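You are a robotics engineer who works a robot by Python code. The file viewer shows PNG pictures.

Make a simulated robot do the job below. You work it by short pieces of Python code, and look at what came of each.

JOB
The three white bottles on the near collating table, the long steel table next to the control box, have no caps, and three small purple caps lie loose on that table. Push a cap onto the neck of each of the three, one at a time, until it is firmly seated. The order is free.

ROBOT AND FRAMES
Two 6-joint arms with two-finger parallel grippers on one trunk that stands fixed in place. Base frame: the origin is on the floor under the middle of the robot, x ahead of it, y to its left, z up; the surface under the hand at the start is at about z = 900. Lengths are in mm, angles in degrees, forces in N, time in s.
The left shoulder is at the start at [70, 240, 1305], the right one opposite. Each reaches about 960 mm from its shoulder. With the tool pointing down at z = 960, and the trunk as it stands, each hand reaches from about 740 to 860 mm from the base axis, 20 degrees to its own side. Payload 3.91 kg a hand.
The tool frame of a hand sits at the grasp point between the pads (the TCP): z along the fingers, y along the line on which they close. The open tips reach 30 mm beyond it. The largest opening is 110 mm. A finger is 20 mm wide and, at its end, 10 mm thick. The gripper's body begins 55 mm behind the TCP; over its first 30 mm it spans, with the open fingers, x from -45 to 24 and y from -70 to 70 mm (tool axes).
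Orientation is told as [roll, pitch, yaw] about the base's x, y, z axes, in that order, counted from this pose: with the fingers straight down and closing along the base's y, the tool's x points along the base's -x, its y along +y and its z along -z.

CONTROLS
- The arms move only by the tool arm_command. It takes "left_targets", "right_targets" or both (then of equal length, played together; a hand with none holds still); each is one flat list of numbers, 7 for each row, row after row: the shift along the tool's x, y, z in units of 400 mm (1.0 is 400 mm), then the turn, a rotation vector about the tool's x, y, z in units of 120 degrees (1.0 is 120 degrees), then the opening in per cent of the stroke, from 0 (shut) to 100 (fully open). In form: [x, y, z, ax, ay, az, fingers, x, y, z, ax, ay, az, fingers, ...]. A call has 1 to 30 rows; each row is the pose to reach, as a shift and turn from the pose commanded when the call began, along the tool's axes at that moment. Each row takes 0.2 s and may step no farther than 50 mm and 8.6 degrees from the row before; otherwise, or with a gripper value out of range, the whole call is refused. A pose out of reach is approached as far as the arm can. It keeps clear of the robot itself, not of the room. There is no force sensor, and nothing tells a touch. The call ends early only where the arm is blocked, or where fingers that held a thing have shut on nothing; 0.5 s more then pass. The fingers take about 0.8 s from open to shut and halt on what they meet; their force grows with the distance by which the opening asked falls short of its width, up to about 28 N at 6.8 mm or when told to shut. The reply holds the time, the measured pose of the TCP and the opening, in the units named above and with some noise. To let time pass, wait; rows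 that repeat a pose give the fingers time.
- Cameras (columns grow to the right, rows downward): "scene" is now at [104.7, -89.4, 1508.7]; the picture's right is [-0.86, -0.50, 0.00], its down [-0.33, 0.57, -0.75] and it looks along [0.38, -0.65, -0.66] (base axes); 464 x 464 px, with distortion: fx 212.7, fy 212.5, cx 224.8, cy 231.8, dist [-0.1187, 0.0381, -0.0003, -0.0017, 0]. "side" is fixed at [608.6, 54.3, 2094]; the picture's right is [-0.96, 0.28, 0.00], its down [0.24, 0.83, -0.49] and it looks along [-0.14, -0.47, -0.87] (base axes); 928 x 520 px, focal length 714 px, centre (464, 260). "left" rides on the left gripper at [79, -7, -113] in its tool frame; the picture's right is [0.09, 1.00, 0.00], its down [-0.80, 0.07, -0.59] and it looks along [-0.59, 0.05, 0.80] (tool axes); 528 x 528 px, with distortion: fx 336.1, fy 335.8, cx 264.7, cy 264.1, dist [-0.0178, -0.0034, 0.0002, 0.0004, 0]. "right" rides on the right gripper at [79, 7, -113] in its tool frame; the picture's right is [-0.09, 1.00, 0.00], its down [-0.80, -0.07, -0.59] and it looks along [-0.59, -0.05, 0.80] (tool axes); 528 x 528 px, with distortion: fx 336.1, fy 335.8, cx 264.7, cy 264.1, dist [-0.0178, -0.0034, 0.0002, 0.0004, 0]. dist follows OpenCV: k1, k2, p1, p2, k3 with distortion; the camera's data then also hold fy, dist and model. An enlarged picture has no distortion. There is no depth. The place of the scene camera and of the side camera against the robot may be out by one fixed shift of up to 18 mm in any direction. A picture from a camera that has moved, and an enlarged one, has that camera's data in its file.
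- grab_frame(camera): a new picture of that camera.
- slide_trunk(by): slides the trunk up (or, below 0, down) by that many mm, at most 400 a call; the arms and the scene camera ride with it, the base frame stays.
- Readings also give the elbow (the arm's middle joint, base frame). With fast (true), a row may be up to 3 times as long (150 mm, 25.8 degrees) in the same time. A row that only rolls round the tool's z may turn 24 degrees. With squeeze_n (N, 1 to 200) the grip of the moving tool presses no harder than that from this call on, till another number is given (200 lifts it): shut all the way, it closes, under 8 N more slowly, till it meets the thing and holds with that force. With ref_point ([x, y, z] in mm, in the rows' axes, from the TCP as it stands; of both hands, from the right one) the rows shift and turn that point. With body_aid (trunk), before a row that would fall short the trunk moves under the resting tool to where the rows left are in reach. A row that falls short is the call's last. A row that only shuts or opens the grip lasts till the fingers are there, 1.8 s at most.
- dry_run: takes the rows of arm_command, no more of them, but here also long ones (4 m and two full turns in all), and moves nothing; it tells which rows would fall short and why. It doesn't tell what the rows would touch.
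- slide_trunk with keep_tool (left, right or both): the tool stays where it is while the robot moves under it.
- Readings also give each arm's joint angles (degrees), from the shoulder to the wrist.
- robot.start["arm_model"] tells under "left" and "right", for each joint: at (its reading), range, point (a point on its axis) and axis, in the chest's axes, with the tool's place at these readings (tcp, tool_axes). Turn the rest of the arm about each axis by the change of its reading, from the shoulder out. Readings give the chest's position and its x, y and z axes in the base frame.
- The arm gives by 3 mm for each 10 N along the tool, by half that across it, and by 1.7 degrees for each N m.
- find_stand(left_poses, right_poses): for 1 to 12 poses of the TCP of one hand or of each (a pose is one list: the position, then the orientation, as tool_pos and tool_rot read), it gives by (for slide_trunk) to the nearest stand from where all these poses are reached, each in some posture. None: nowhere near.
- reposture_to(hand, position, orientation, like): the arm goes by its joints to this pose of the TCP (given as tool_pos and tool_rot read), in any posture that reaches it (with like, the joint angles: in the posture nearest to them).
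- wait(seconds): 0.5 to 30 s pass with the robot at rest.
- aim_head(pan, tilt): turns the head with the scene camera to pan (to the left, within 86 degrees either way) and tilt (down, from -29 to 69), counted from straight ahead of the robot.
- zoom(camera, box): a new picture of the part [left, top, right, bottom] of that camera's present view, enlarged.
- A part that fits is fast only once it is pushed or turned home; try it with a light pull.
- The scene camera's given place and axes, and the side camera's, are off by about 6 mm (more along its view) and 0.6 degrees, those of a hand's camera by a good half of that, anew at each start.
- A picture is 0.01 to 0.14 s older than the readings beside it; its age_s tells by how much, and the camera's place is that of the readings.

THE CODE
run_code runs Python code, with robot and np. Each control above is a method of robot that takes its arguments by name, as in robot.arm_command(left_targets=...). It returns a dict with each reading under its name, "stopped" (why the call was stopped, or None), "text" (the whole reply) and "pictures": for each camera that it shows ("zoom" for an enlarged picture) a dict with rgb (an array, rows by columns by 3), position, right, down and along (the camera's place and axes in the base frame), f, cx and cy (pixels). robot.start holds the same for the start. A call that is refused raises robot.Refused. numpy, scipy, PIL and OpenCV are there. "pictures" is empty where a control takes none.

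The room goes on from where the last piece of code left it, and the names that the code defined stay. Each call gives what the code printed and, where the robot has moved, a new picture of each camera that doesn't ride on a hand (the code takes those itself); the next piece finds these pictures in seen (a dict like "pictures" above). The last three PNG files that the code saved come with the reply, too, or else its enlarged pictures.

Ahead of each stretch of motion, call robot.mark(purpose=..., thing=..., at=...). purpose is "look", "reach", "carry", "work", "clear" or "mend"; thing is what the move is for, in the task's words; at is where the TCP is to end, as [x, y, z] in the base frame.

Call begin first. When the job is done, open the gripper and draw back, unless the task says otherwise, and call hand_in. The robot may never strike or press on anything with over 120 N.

Request:
begin()

```text
The code runs in /workdir/runs/start0.
time_s: 0.0
left_tool_pos: [451.9, 377.4, 1209.0]
left_tool_rot: [0.1, -0.1, 0.0]
left_opening: 110.0
left_joint angles: [-15.9, 144.5, 0.0, 121.6, 133.1, -49.8, 23.4]
left_elbow: [180.6, 478.1, 1622.0]
right_tool_pos: [421.0, -512.1, 1169.6]
right_tool_rot: [0.0, 0.1, 0.1]
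right_opening: 109.9
right_joint angles: [7.8, 91.8, 0.0, 115.9, 95.0, -96.2, 26.1]
right_elbow: [86.8, -649.7, 1320.8]
trunk travel left (down, up): [-800.0, 140.0]
chest position: [2.7, -1.0, 1304.6]
chest axes: [[1.0, -0.0002, -0.002], [0.0002, 1.0, 0.0007], [0.002, -0.0007, 1.0]]
head pan, tilt: [-59.7, 41.0]
at 0 s; pictures: scene, side
```

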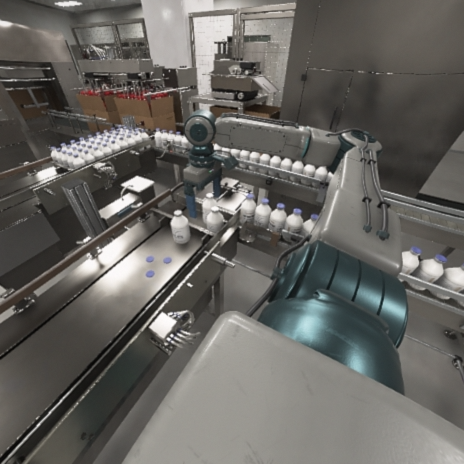

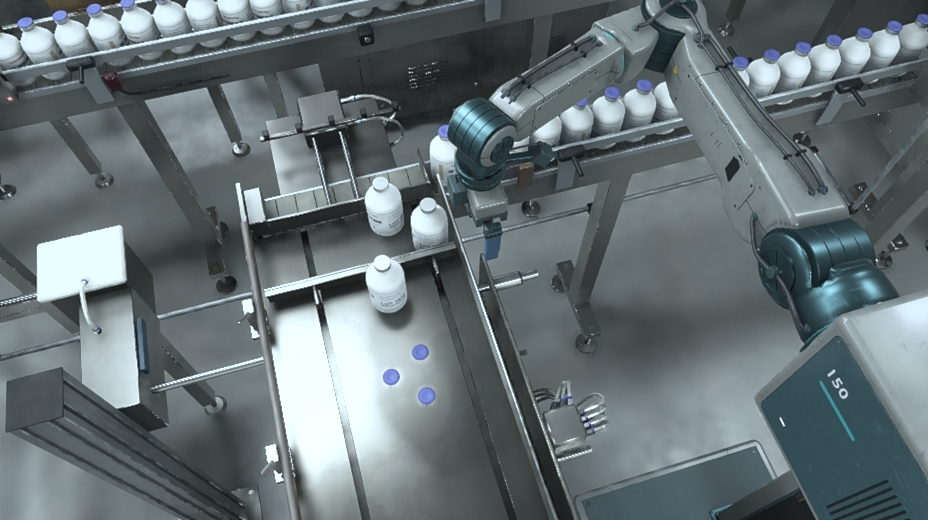

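```python
import json
print(robot.start.keys())
for k,v in robot.start.items():
    if k not in('pictures','text'): print(k,v)
for c,p in robot.start['pictures'].items():
    print(c,{k:v for k,v in p.items() if k!='rgb'})
from PIL import Image
def save(p,name,scale=1):
    im=Image.fromarray(np.asarray(p['rgb']).astype(np.uint8))
    if scale!=1: im=im.resize((int(im.width*scale),int(im.height*scale)),Image.BICUBIC)
    im.save(name)
z1=robot.zoom(camera='side',box=[330,160,490,320])['pictures']['zoom']
z2=robot.zoom(camera='side',box=[360,325,460,425])['pictures']['zoom']
r=robot.grab_frame(camera='right')['pictures']['right']
save(z1,'z1.png');save(z2,'z2.png');save(r,'r.png',2)
for p in (z1,z2,r): print(p['rgb'].shape,{k:v for k,v in p.items() if k!='rgb'})
```

```text
dict_keys(['stopped', 'text', 'time_s', 'left_tool_pos', 'left_tool_rot', 'left_opening', 'left_joint angles', 'left_elbow', 'right_tool_pos', 'right_tool_rot', 'right_opening', 'right_joint angles', 'right_elbow', 'trunk travel left (down, up)', 'chest position', 'chest axes', 'head pan, tilt', 'pictures', 'arm_model'])
stopped None
time_s 0.0
left_tool_pos [451.9, 377.4, 1209.0]
left_tool_rot [0.1, -0.1, 0.0]
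left_opening 110.0
left_joint angles [-15.9, 144.5, 0.0, 121.6, 133.1, -49.8, 23.4]
left_elbow [180.6, 478.1, 1622.0]
right_tool_pos [421.0, -512.1, 1169.6]
right_tool_rot [0.0, 0.1, 0.1]
right_opening 109.9
right_joint angles [7.8, 91.8, 0.0, 115.9, 95.0, -96.2, 26.1]
right_elbow [86.8, -649.7, 1320.8]
trunk travel left (down, up) [-800.0, 140.0]
chest position [2.7, -1.0, 1304.6]
chest axes [[1.0, -0.0002, -0.002], [0.0002, 1.0, 0.0007], [0.002, -0.0007, 1.0]]
head pan, tilt [-59.7, 41.0]
arm_model {'left': {'at': [-15.87, 144.55, 0.0, 121.57, 133.12, -49.75, 23.41], 'range': [[-66.0, 170.0], [-23.0, 147.0], [0.0, 0.0], [2.0, 144.0], [-164.0, 164.0], [-115.0, 115.0], [-172.0, 172.0]], 'point': [[67.3, 166.7, 0.7], [67.3, 240.9, 0.7], [94.5, 312.3, 97.0], [177.2, 478.9, 316.5], [272.2, 453.8, 253.1], [444.6, 379.3, 96.1], [445.0, 379.3, 41.1]], 'axis': [[0.0, -1.0, 0.0007], [0.9625, -0.0002, -0.2714], [0.0, 0.0, 0.0], [-0.1574, 0.8142, -0.5588], [-0.7043, 0.3041, 0.6415], [-0.3977, -0.9175, -0.0016], [-0.0061, 0.0009, 1.0]], 'slides': [False, False, False, False, False, False, False], 'tcp': [445.8, 379.2, -93.9], 'tool_axes': [[-1.0, 0.0004, -0.0061], [0.0004, 1.0, -0.0009], [0.0061, -0.0009, -1.0]]}, 'right': {'at': [7.84, 91.77, 0.0, 115.91, 94.99, -96.23, 26.08], 'range': [[-66.0, 170.0], [-23.0, 147.0], [0.0, 0.0], [2.0, 144.0], [-164.0, 164.0], [-115.0, 115.0], [-172.0, 172.0]], 'point': [[67.3, -164.9, 0.9], [67.3, -239.1, 1.0], [66.8, -362.1, 4.8], [85.4, -648.9, 16.6], [196.8, -616.6, 31.1], [415.3, -509.6, 58.2], [415.5, -509.7, 3.2]], 'axis': [[0.0, -1.0, 0.0007], [-0.9904, -0.0001, -0.1383], [0.0, 0.0, 0.0], [-0.1383, 0.0316, 0.9899], [0.8927, 0.4369, 0.1108], [0.4394, -0.8983, 0.0021], [0.0029, -0.0009, -1.0]], 'slides': [False, False, False, False, False,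 False, False], 'tcp': [415.9, -509.8, -131.8], 'tool_axes': [[-1.0, 0.0003, -0.0029], [0.0003, 1.0, -0.0009], [0.0029, -0.0009, -1.0]]}}
scene {'position': array([ 104.7,  -89.4, 1508.7]), 'right': array([-0.8632, -0.5048,  0.0014]), 'down': array([-0.3327,  0.5667, -0.7537]), 'along': array([ 0.3797, -0.6511, -0.6572]), 'f': 212.7, 'cx': 224.8, 'cy': 231.8, 'fy': 212.5, 'dist': array([-0.1187,  0.0381, -0.0003, -0.0017,  0.    ]), 'model': 'radial', 'age_s': 0.086}
right {'position': array([ 341.9, -504.4, 1283.2]), 'right': array([0.0881, 0.9961, 0.001 ]), 'down': array([ 0.8014, -0.0715,  0.5939]), 'along': array([ 0.5917, -0.0515, -0.8045]), 'f': 336.1, 'cx': 264.7, 'cy': 264.1, 'fy': 335.8, 'dist': array([-0.0178, -0.0034,  0.0002,  0.0004,  0.    ]), 'model': 'radial', 'age_s': 0.079}
left {'position': array([ 371.6,  370.8, 1322.1]), 'right': array([-8.720e-02,  9.962e-01, -2.000e-04]), 'down': array([0.7995, 0.0701, 0.5966]), 'along': array([ 0.5943,  0.0518, -0.8026]), 'f': 336.1, 'cx': 264.7, 'cy': 264.1, 'fy': 335.8, 'dist': array([-0.0178, -0.0034,  0.0002,  0.0004,  0.    ]), 'model': 'radial', 'age_s': 0.106}
side {'position': array([ 608.6,   54.3, 2094. ]), 'right': array([-0.9601,  0.2797,  0.    ]), 'down': array([ 0.2432,  0.8349, -0.4937]), 'along': array([-0.1381, -0.474 , -0.8696]), 'f': 714.3, 'cx': 464.0, 'cy': 260.0, 'age_s': 0.078}
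(520, 928, 3) {'position': array([ 608.6,   54.3, 2094. ]), 'right': array([-0.9601,  0.2797,  0.    ]), 'down': array([ 0.2432,  0.8349, -0.4937]), 'along': array([-0.1381, -0.474 , -0.8696]), 'f': 2321.6, 'cx': 639.5, 'cy': 325.0, 'age_s': 0.078}
(520, 928, 3) {'position': array([ 608.6,   54.3, 2094. ]), 'right': array([-0.9601,  0.2797,  0.    ]), 'down': array([ 0.2432,  0.8349, -0.4937]), 'along': array([-0.1381, -0.474 , -0.8696]), 'f': 3714.6, 'cx': 744.8, 'cy': -338.0, 'age_s': 0.078}
(528, 528, 3) {'position': array([ 341.9, -504.4, 1283.2]), 'right': array([0.0881, 0.9961, 0.001 ]), 'down': array([ 0.8014, -0.0715,  0.5939]), 'along': array([ 0.5917, -0.0515, -0.8045]), 'f': 336.1, 'cx': 264.7, 'cy': 264.1, 'fy': 335.8, 'dist': array([-0.0178, -0.0034,  0.0002,  0.0004,  0.    ]), 'model': 'radial', 'age_s': 0.079}
at 0 s; pictures: z1.png, z2.png, r.png
```

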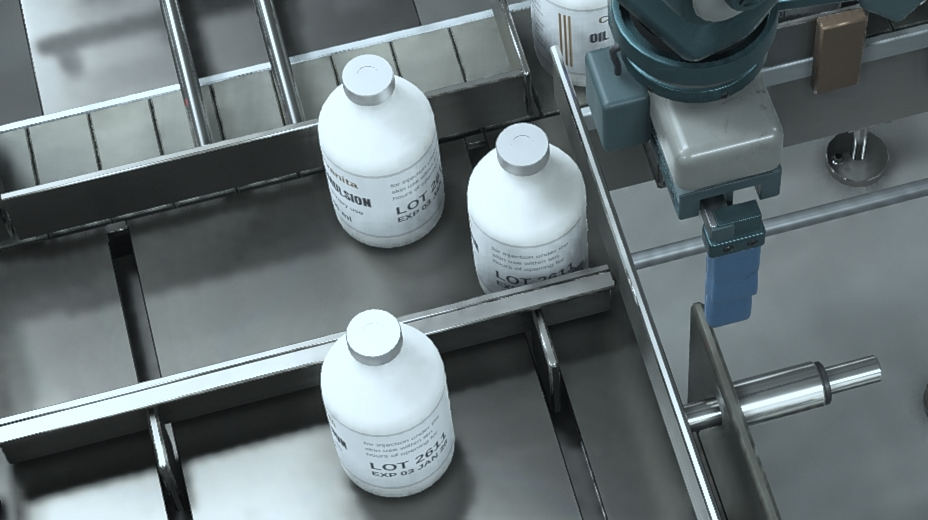

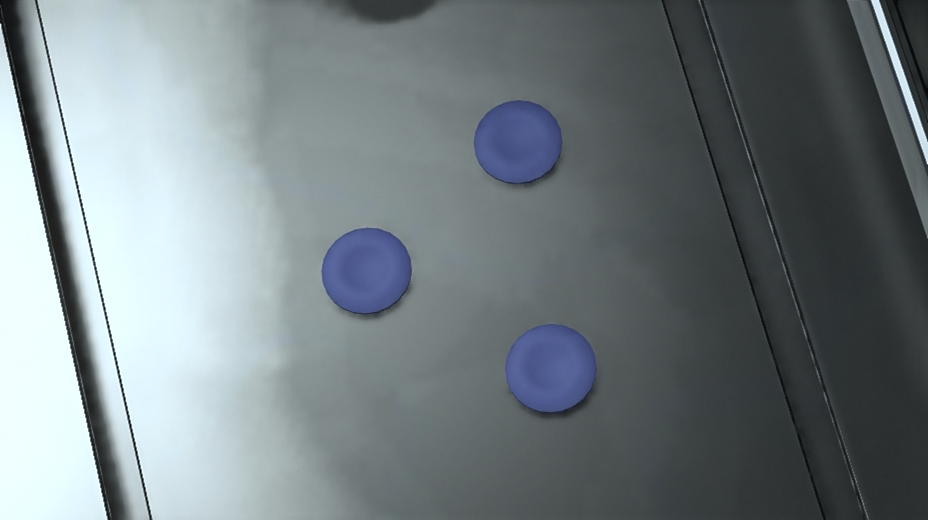

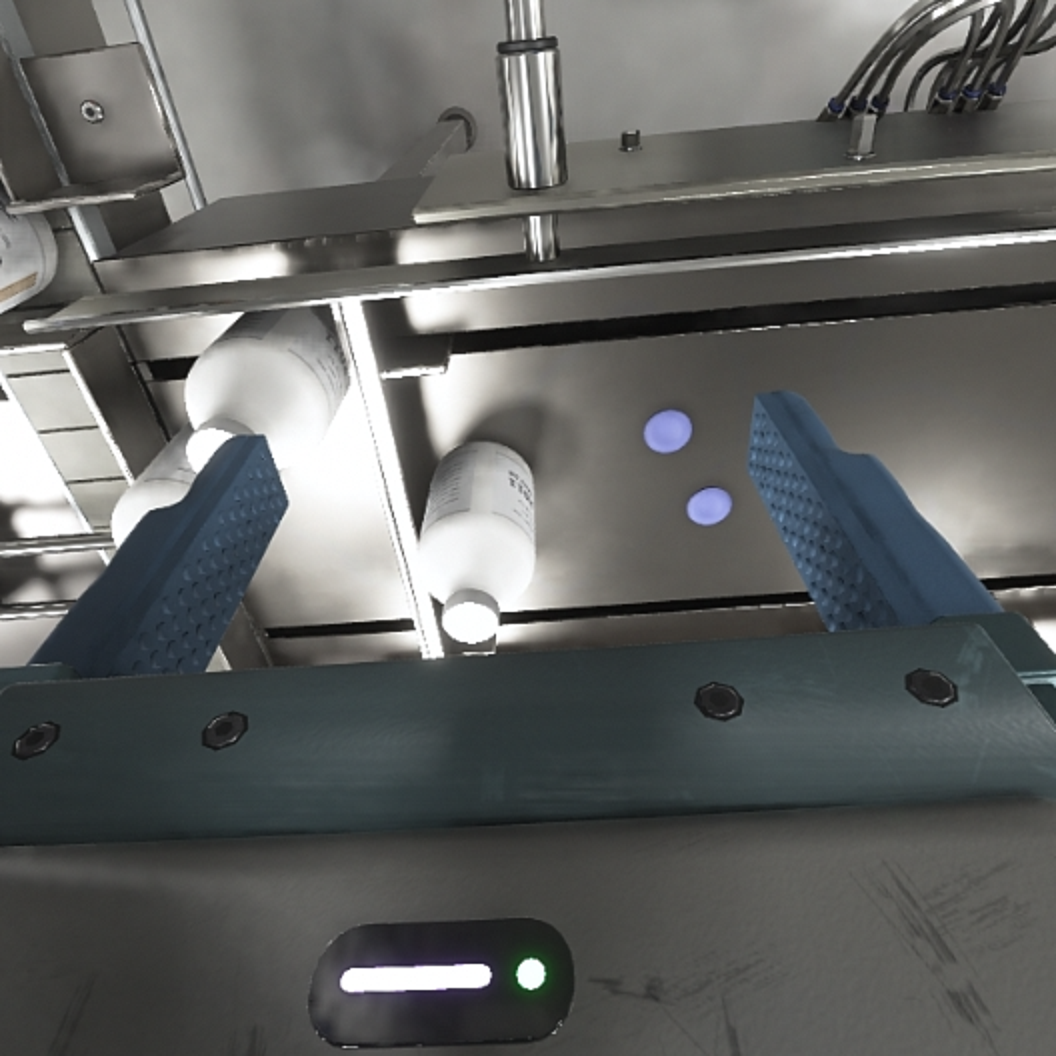

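```python
z3=robot.zoom(camera='scene',box=[135,185,235,285])['pictures']['zoom']
z4=robot.zoom(camera='right',box=[300,190,388,278])['pictures']['zoom']
z5=robot.zoom(camera='right',box=[180,215,300,335])['pictures']['zoom']
save(z3,'z3.png',2);save(z4,'z4.png',2);save(z5,'z5.png',2)
for p in (z3,z4,z5): print(p['rgb'].shape,{k:v for k,v in p.items() if k!='rgb'})
```

```text
(464, 464, 3) {'position': array([ 104.7,  -89.4, 1508.7]), 'right': array([-0.8632, -0.5048,  0.0014]), 'down': array([-0.3327,  0.5667, -0.7537]), 'along': array([ 0.3797, -0.6511, -0.6572]), 'f': 960.8, 'cx': 416.8, 'cy': 216.8, 'age_s': 0.086}
(528, 528, 3) {'position': array([ 341.9, -504.4, 1283.2]), 'right': array([0.0881, 0.9961, 0.001 ]), 'down': array([ 0.8014, -0.0715,  0.5939]), 'along': array([ 0.5917, -0.0515, -0.8045]), 'f': 2009.1, 'cx': -211.2, 'cy': 444.7, 'age_s': 0.079}
(528, 528, 3) {'position': array([ 341.9, -504.4, 1283.2]), 'right': array([0.0881, 0.9961, 0.001 ]), 'down': array([ 0.8014, -0.0715,  0.5939]), 'along': array([ 0.5917, -0.0515, -0.8045]), 'f': 1474.3, 'cx': 372.6, 'cy': 215.9, 'age_s': 0.079}
at 0 s; pictures: z3.png, z4.png, z5.png
```

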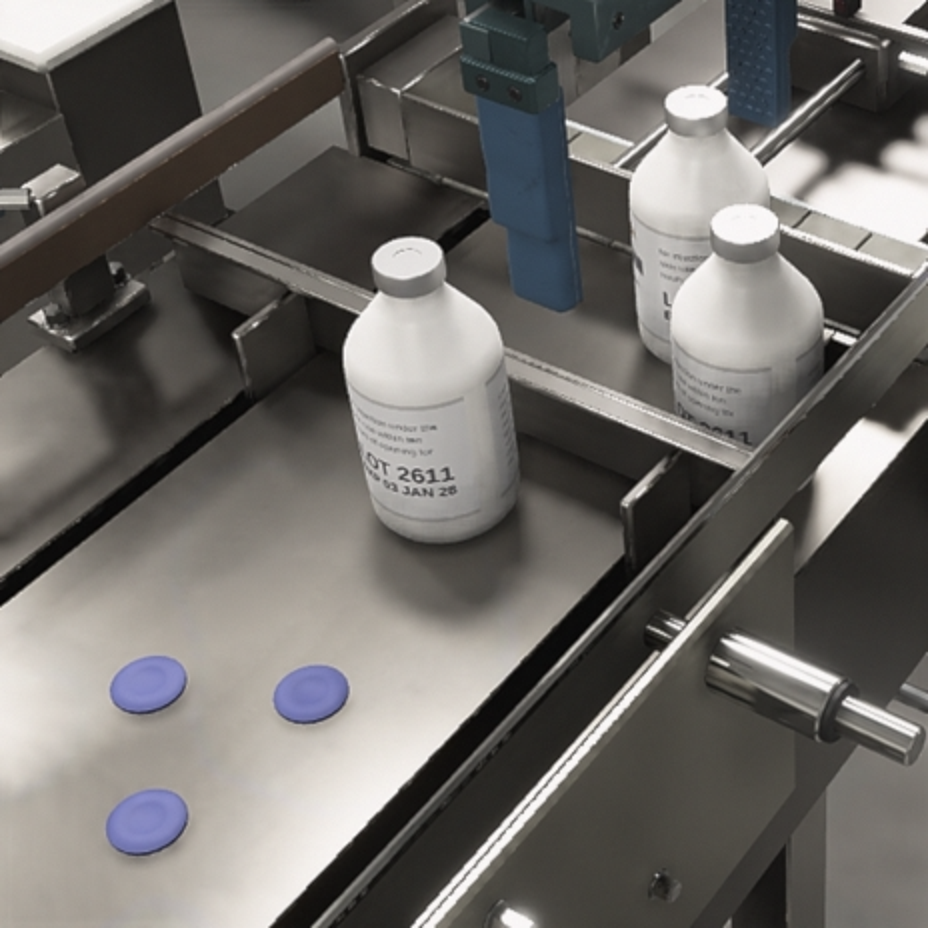

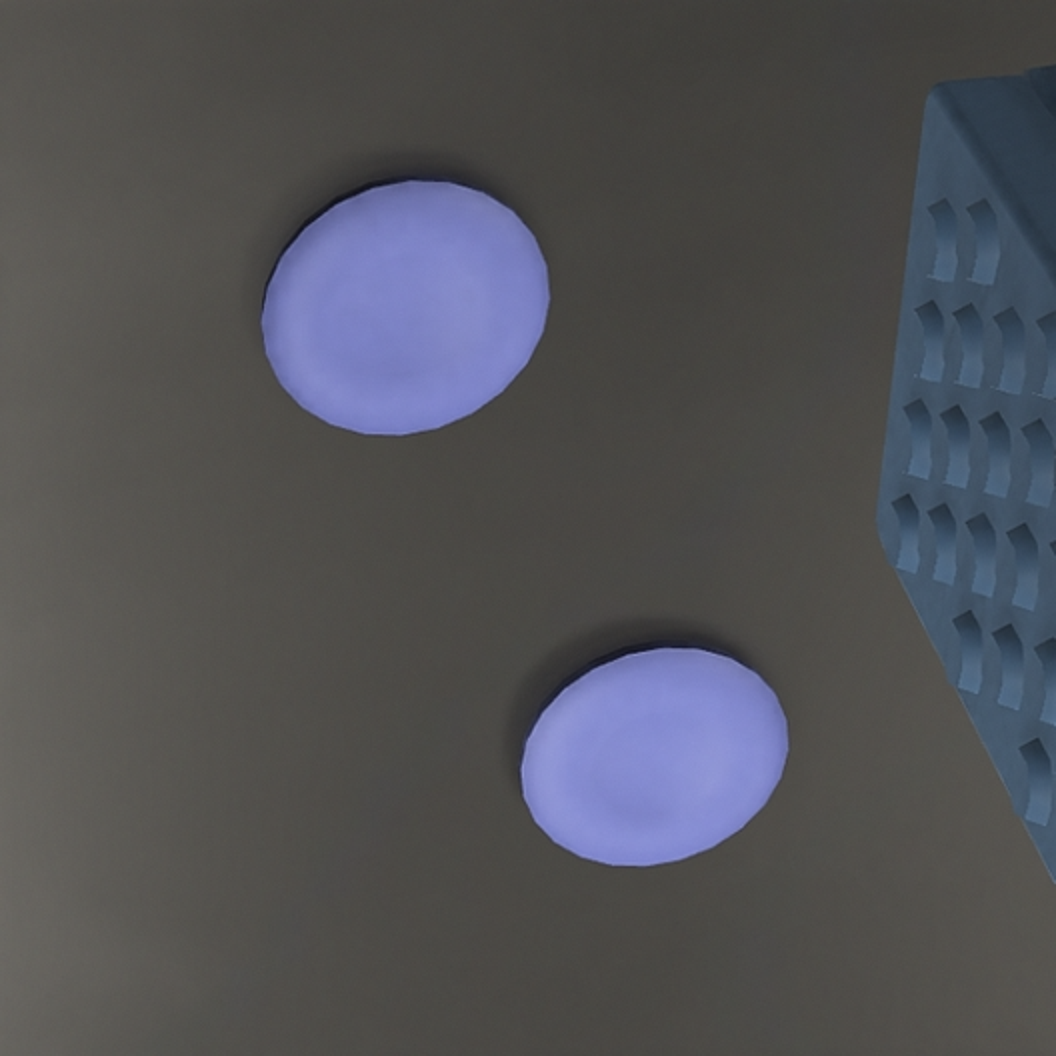

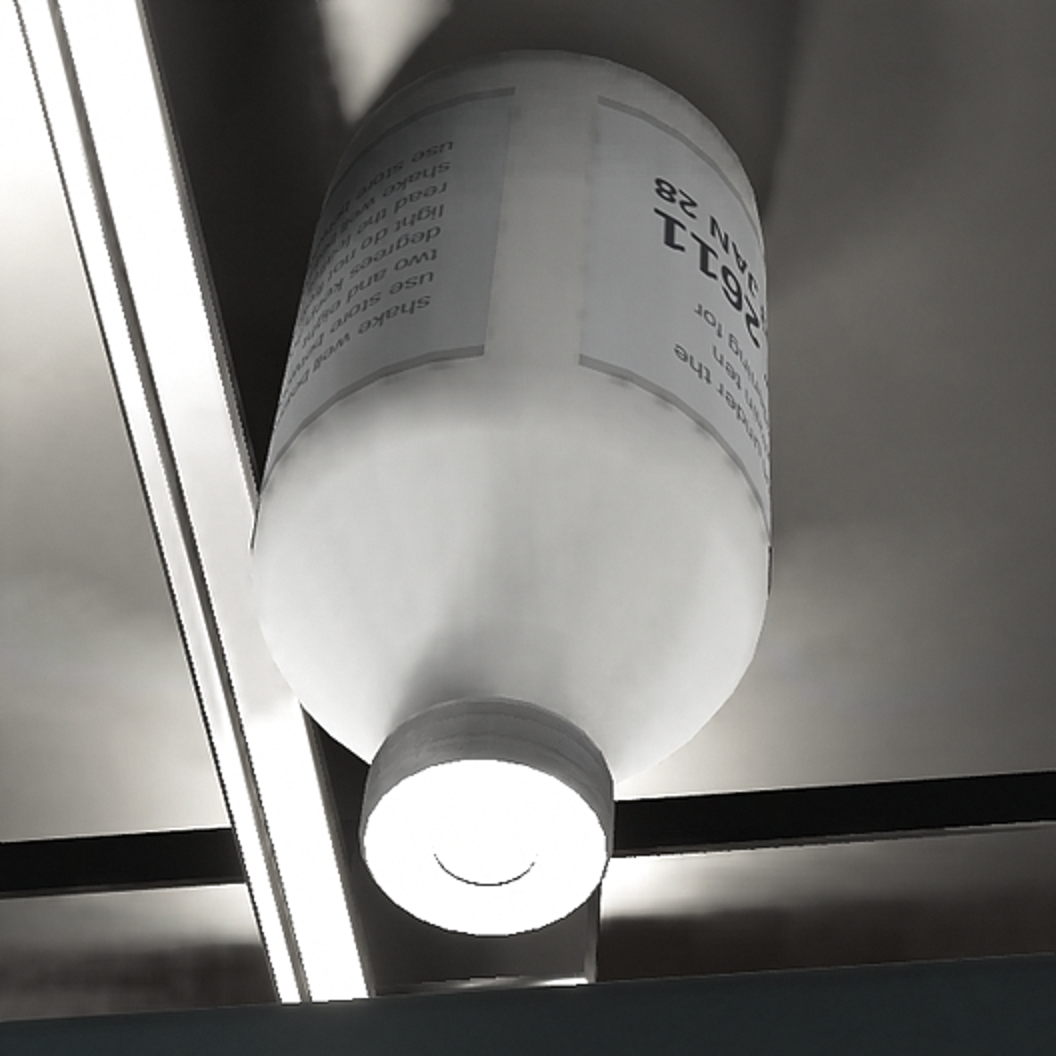

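```python
import cv2
def ray(p,u,v):
    x=(u-p['cx'])/p['f']; y=(v-p['cy'])/p.get('fy',p['f'])
    if 'dist' in p:
        K=np.array([[p['f'],0,p['cx']],[0,p['fy'],p['cy']],[0,0,1]])
        x,y=cv2.undistortPoints(np.array([[[u,v]]],float),K,np.array(p['dist']))[0,0]
    d=np.array(p['along'])+x*np.array(p['right'])+y*np.array(p['down'])
    return np.array(p['position'],float),d/np.linalg.norm(d)
def tri(rays):
    A=np.zeros((3,3));b=np.zeros(3)
    for o,d in rays:
        M=np.eye(3)-np.outer(d,d);A+=M;b+=M@o
    X=np.linalg.solve(A,b)
    return X,[round(float(np.linalg.norm(np.cross(X-o,d))),1) for o,d in rays]
def onz(r,z):
    o,d=r;return o+d*(z-o[2])/d[2]
def proj(p,X):
    d=np.asarray(X,float)-p['position']
    x=d@p['right']/(d@p['along']);y=d@p['down']/(d@p['along'])
    if 'dist' in p:
        k1,k2,p1,p2,k3=p['dist'];r2=x*x+y*y;s=1+k1*r2+k2*r2*r2
        x,y=x*s+2*p1*x*y+p2*(r2+2*x*x),y*s+p1*(r2+2*y*y)+2*p2*x*y
    return np.stack([p['cx']+p['f']*x,p['cy']+p.get('fy',p['f'])*y],-1)
np.set_printoptions(precision=2,suppress=True)
obs={'A':[(z2,518,141),(z3,156,346.5),(z4,203,153.5)],'B':[(z2,367,270),(z3,74,342),(z4,327.5,378)],'C':[(z2,551,368),(z3,73.5,410.5)],
'1':[(z1,374,332),(z3,204,129),(z5,243,423.5)],'2':[(z1,522,145),(z3,372.5,112)],'3':[(z1,368,75),(z3,348,51)]}
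for k,o in obs.items():
    rs=[ray(*a) for a in o]
    print(k,tri(rs),tri(rs[:2]), [onz(r_,903 if k in 'ABC' else 1045) for r_ in rs])
z6=robot.zoom(camera='scene',box=[395,235,464,304])['pictures']['zoom']
z7=robot.zoom(camera='scene',box=[235,180,312,257])['pictures']['zoom']
z8=robot.zoom(camera='side',box=[560,70,680,150])['pictures']['zoom']
save(z6,'z6.png',2);save(z7,'z7.png',2);save(z8,'z8.png')
```

```text
A (array([ 549.19, -433.46,  911.3 ]), [2.4, 2.7, 2.4]) (array([ 547.83, -429.61,  917.38]), [0.5, 0.5]) [array([ 547.19, -435.  ,  903.  ]), array([ 558.66, -438.45,  903.  ]), array([ 552.72, -434.28,  903.  ])]
B (array([ 609.68, -403.08,  911.  ]), [2.7, 3.5, 3.0]) (array([ 607.71, -398.8 ,  918.47]), [0.6, 0.6]) [array([ 607.79, -404.09,  903.  ]), array([ 620.99, -407.63,  903.  ]), array([ 613.56, -403.83,  903.  ])]
C (array([ 557.54, -348.83,  918.26]), [0.5, 0.5]) (array([ 557.54, -348.83,  918.26]), [0.5, 0.5]) [array([ 556.94, -353.54,  903.  ]), array([ 569.31, -356.09,  903.  ])]
1 (array([ 575.41, -553.43, 1044.51]), [1.0, 2.4, 2.1]) (array([ 575.24, -551.11, 1047.94]), [0.7, 0.7]) [array([ 575.4, -552. , 1045. ]), array([ 578.37, -555.03, 1045.  ]), array([ 572.12, -553.67, 1045.  ])]
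2 (array([ 471.62, -643.61, 1045.77]), [0.7, 0.7]) (array([ 471.62, -643.61, 1045.77]), [0.7, 0.7]) [array([ 471.86, -643.36, 1045.  ]), array([ 472.23, -645.5 , 1045.  ])]
3 (array([ 541.42, -711.88, 1047.11]), [1.0, 1.0]) (array([ 541.42, -711.88, 1047.11]), [1.0, 1.0]) [array([ 541.78, -712.26, 1045.  ]), array([ 543.5 , -716.25, 1045.  ])]
at 0 s; pictures: z6.png, z7.png, z8.png
```

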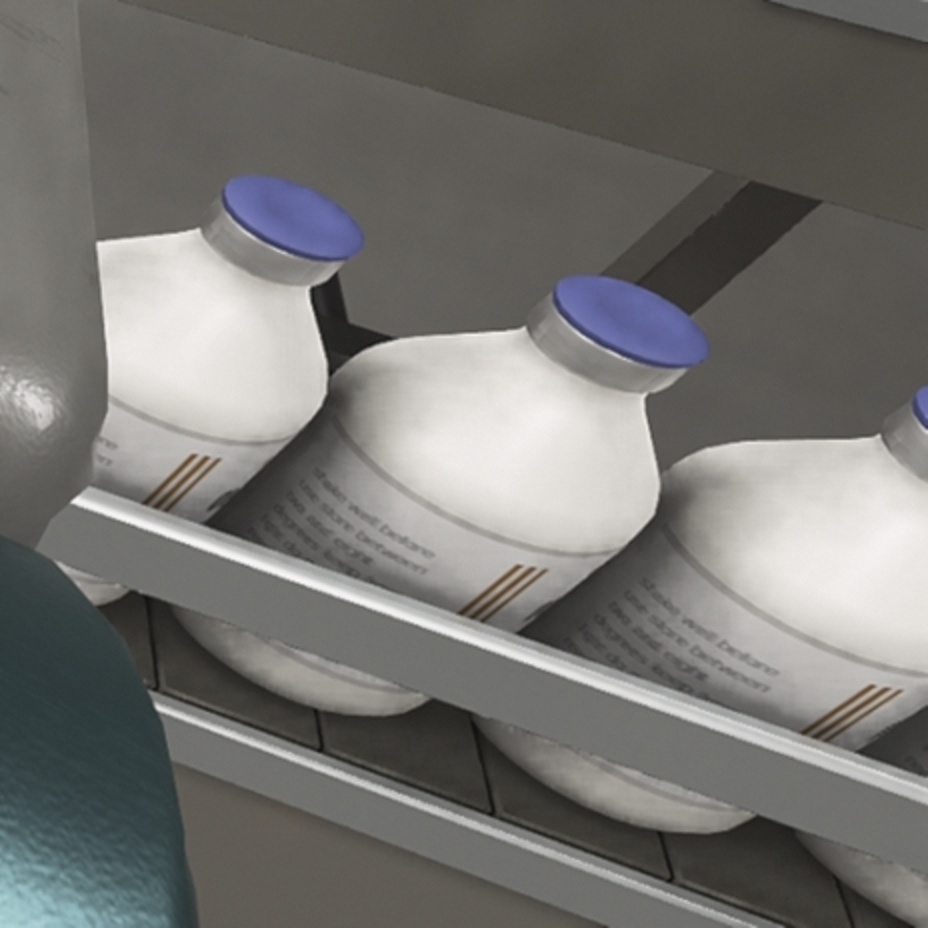

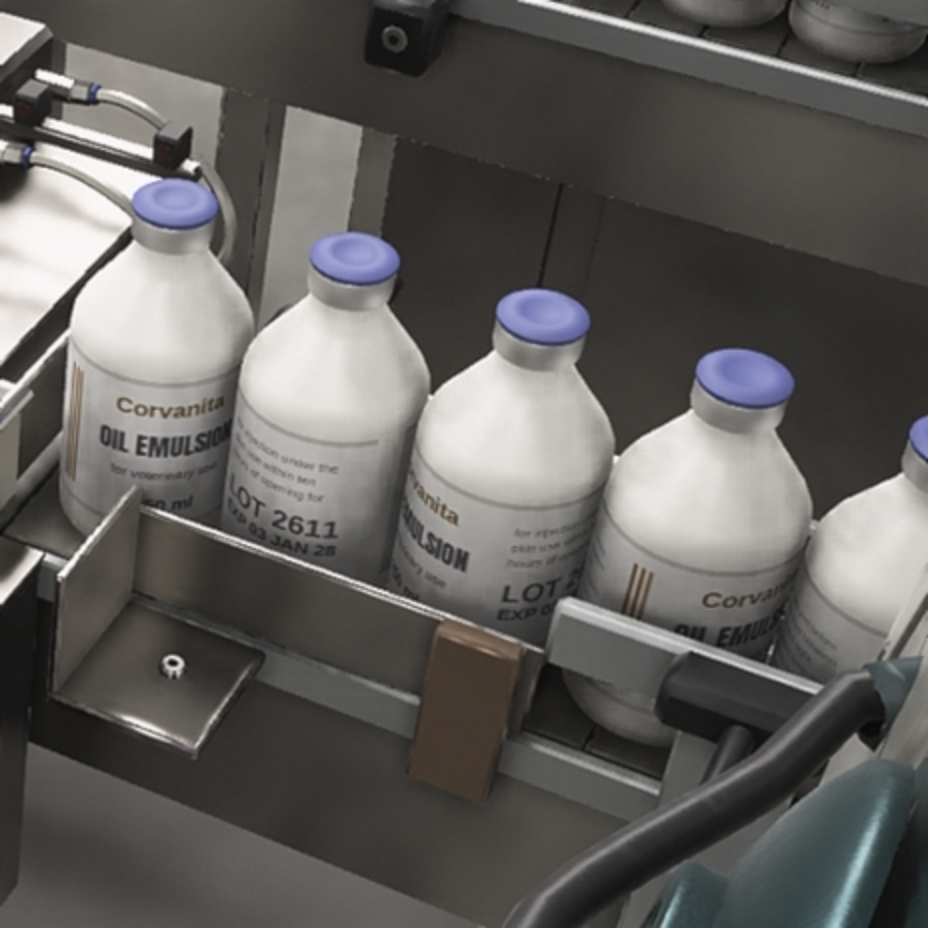

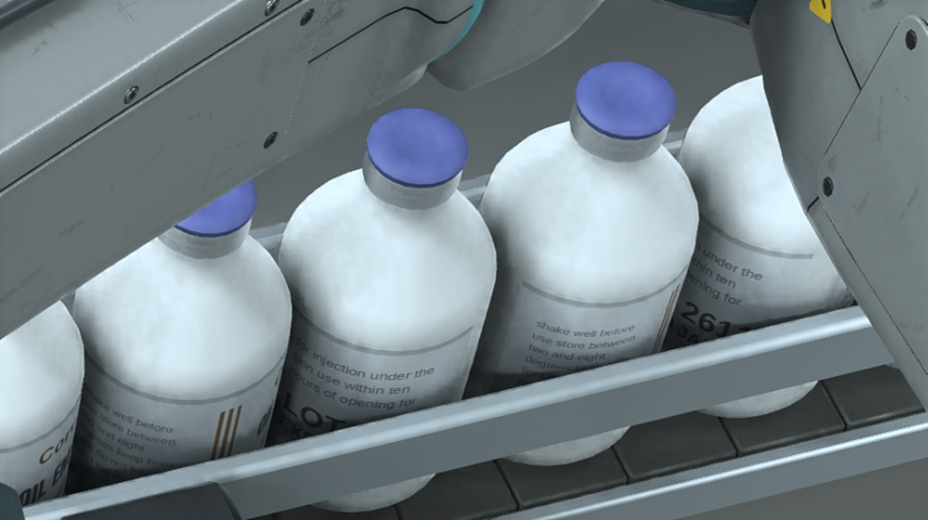

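```python
from scipy.spatial.transform import Rotation as Rot
R0=np.diag([-1.,1,-1])
def Rof(rpy): return Rot.from_euler('xyz',rpy,degrees=True).as_matrix()@R0
def zoom(cam,box):
    rr=robot.zoom(camera=cam,box=[int(round(b)) for b in box]); p=rr['pictures']['zoom']
    p['read']={k:v for k,v in rr.items() if k not in('pictures',)}
    return p
fl0=zoom('right',[70,200,158,288]); fr0=zoom('right',[360,185,448,273])
print(fl0['read'])
save(fl0,'a.png',2);save(fr0,'b.png',2)
S0={}
P0={'A':[549,-433,908],'B':[610,-403,908],'C':[558,-352,908],'1':[575,-553,1045],'2':[472,-644,1045],'3':[542,-713,1045]}
for cam,h,w in(('side',43,77),('scene',39,39)):
    for k,X in P0.items():
        u,v=proj(robot.start['pictures'][cam],X)
        S0[cam,k]=zoom(cam,[u-w,v-h,u+w,v+h])
im=np.hstack([S0['side',k]['rgb'][110:410,314:614] for k in '123'])
im2=np.hstack([S0['scene',k]['rgb'][82:382,82:382] for k in '123'])
Image.fromarray(np.vstack([im,im2])).resize((1350,900),Image.BICUBIC).save('c.png')
print(robot.find_stand(right_poses=[[549,-433,930,0,0,0],[610,-403,930,0,0,0],[558,-352,930,0,0,0],[575,-553,1075,0,0,0],[472,-644,1075,0,0,0],[542,-713,1065,0,0,0],[542,-713,1120,0,0,0]]))
```

```text
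{'stopped': None, 'text': '5.91 times; it has an f, cx and cy of its own', '5.91 times; it has an f, cx and cy of its own': ''}
{'stopped': None, 'text': 'by: 100.0', 'by': 100.0, 'pictures': {}}
at 0 s; pictures: scene, side, a.png, b.png, c.png
```

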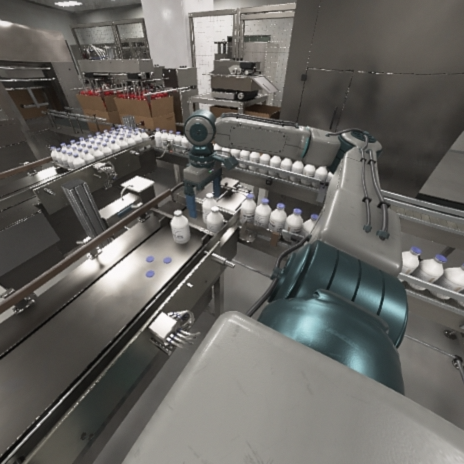

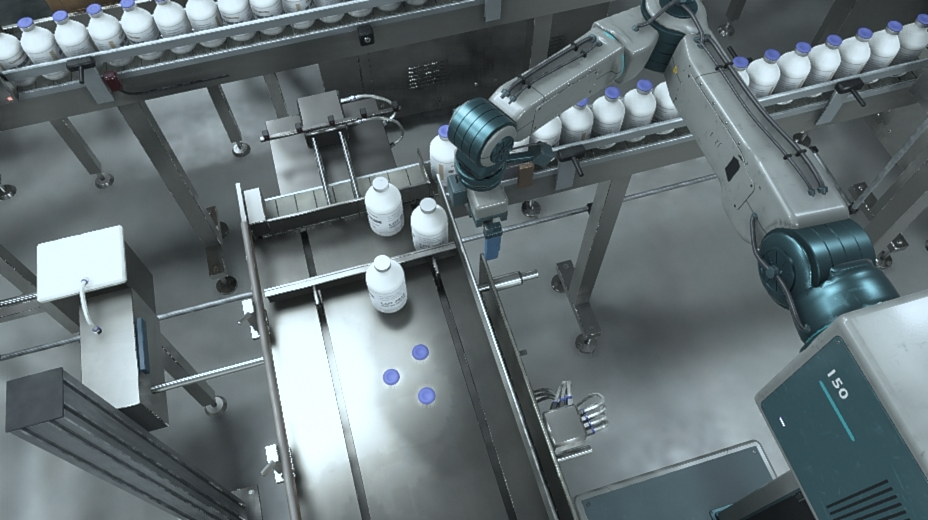

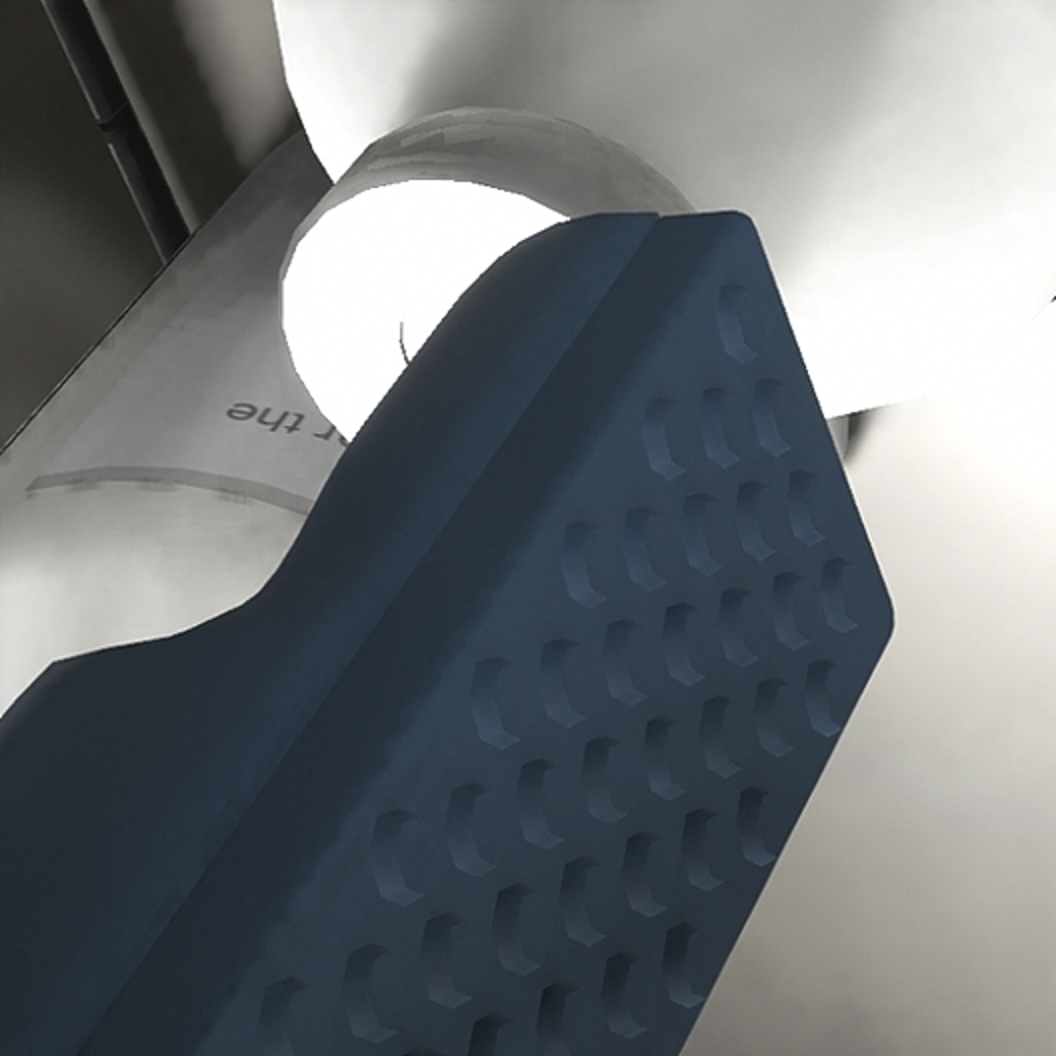

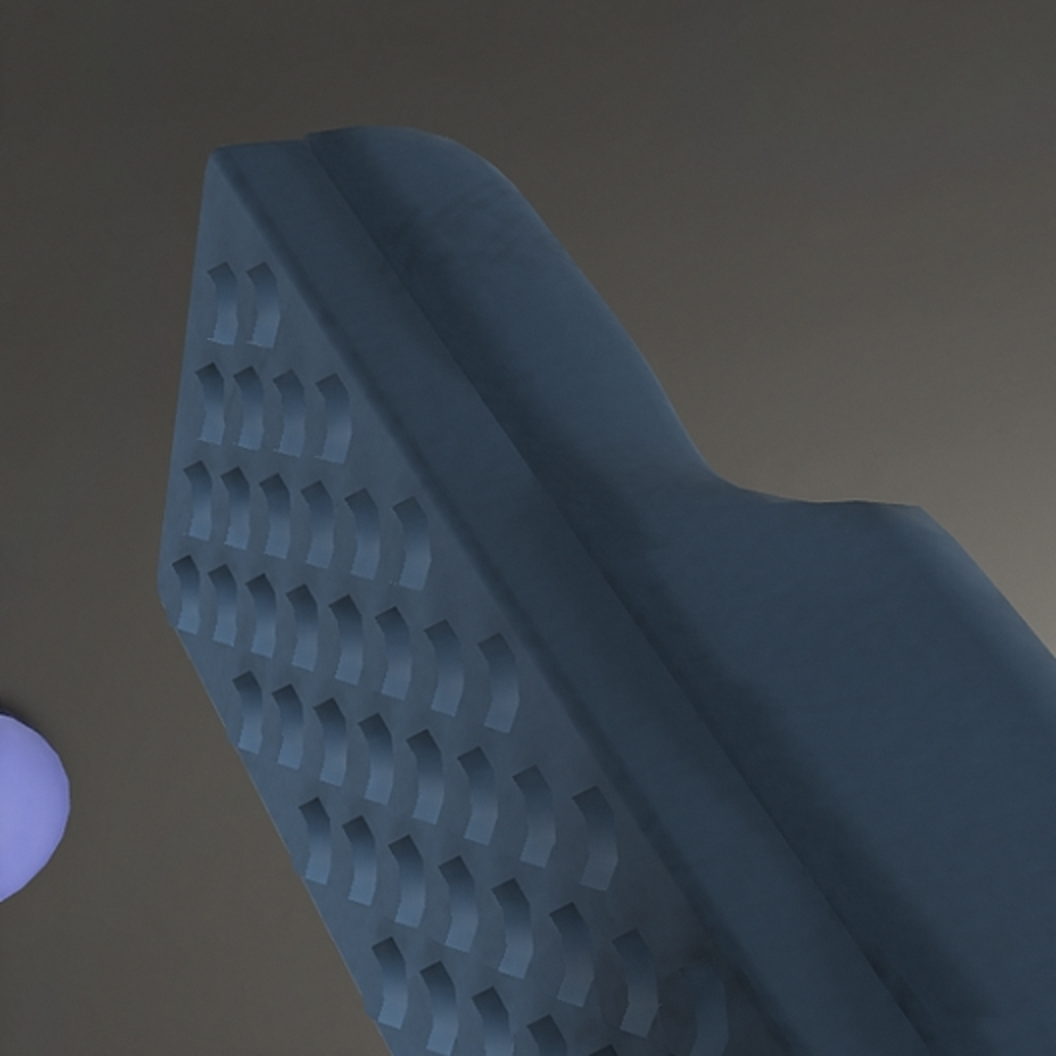

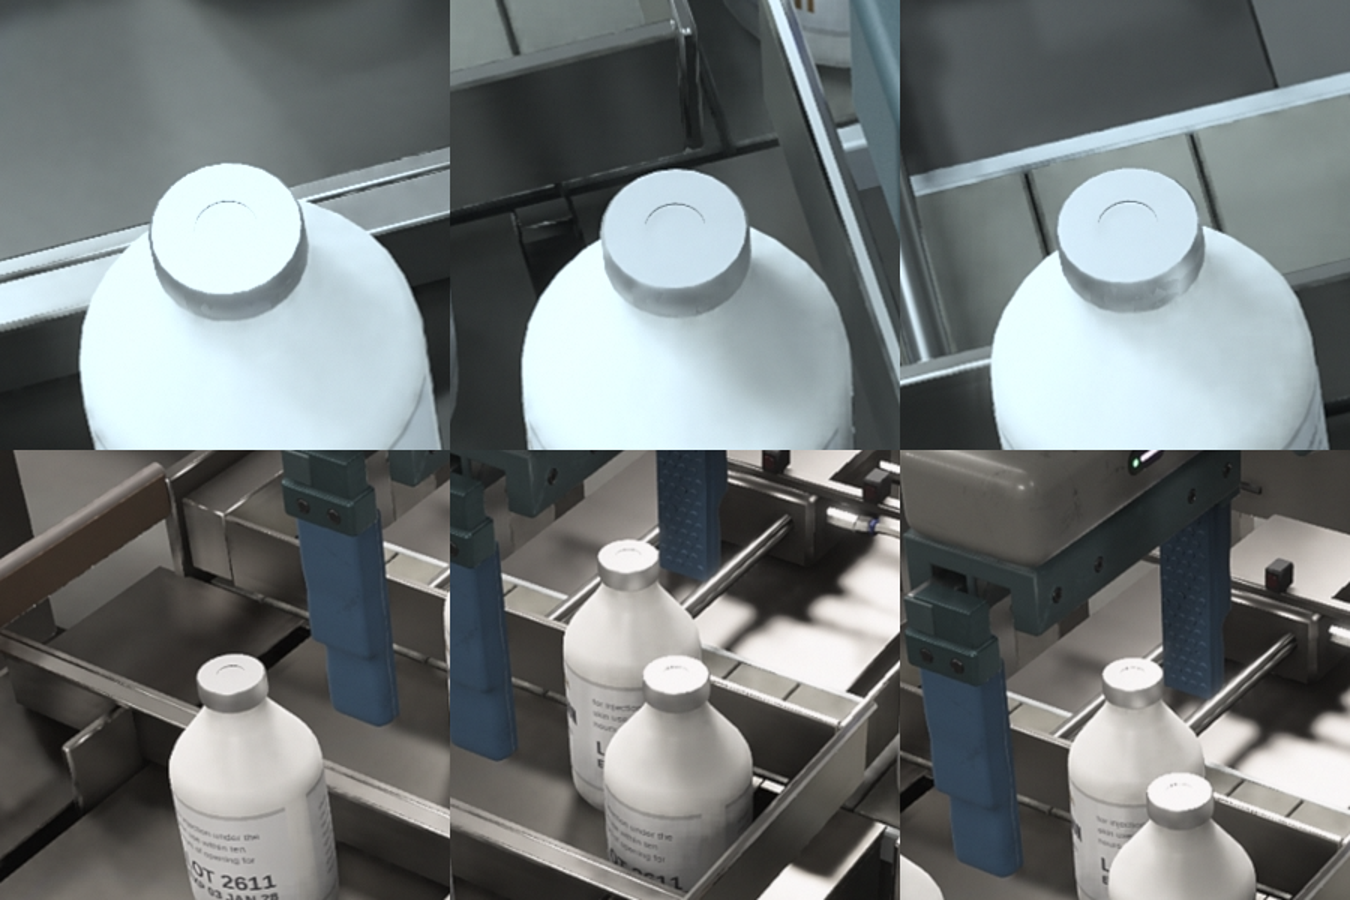

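```python
cmdP=np.array([421.0,-512.1,1169.6]); cmdR=Rof([0,0.1,0.1]); cmdO=100.
def rows_for(Ps,Rs,Os):
    out=[]
    for P,R,O in zip(Ps,Rs,Os):
        out+=list(cmdR.T@(np.asarray(P,float)-cmdP)/400)+list(Rot.from_matrix(cmdR.T@R).as_rotvec(degrees=True)/120)+[float(O)]
    return [float(x) for x in out]
poses=[[549,-433,930],[610,-403,930],[558,-352,930],[575,-553,1075],[472,-644,1075],[542,-713,1065],[542,-713,1120],[549,-433,1120]]
for P in poses:
    print(P,robot.find_stand(right_poses=[P+[0,0,0]])['text'],'|',robot.dry_run(right_targets=rows_for([P],[R0],[50]))['text'])
```

```text
[549, -433, 930] by: 100.0 | right hand would fall short: row 1 (row 1: joint 2 at its end (1 is at the shoulder); short by 35.0 mm and 0.0 degrees; the last pose is in reach with the trunk moved by 50.0 mm; with body_aid the robot looks for a place from which the rows are in reach)
[610, -403, 930] by: 0.0 | right hand would fall short: row 1 (row 1: joint 2 at its end (1 is at the shoulder); short by 111.0 mm and 0.0 degrees; the last pose is in reach with the trunk moved by 50.0 mm; with body_aid the robot looks for a place from which the rows are in reach)
[558, -352, 930] by: 100.0 | right hand would fall short: row 1 (row 1: joint 2 at its end (1 is at the shoulder); short by 116.0 mm and 0.0 degrees; the last pose is in reach with the trunk moved by 50.0 mm; with body_aid the robot looks for a place from which the rows are in reach)
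[575, -553, 1075] by: 0.0 | every row is in reach
[472, -644, 1075] by: 0.0 | right hand would fall short: row 1 (row 1: the arm can't take that pose from this posture; short by 138.0 mm and 0.0 degrees; another posture of the arm reaches the last pose; with body_aid the robot looks for a place from which the rows are in reach)
[542, -713, 1065] by: 0.0 | every row is in reach
[542, -713, 1120] by: 0.0 | every row is in reach
[549, -433, 1120] by: 0.0 | every row is in reach
at 0 s; pictures: scene, side
```

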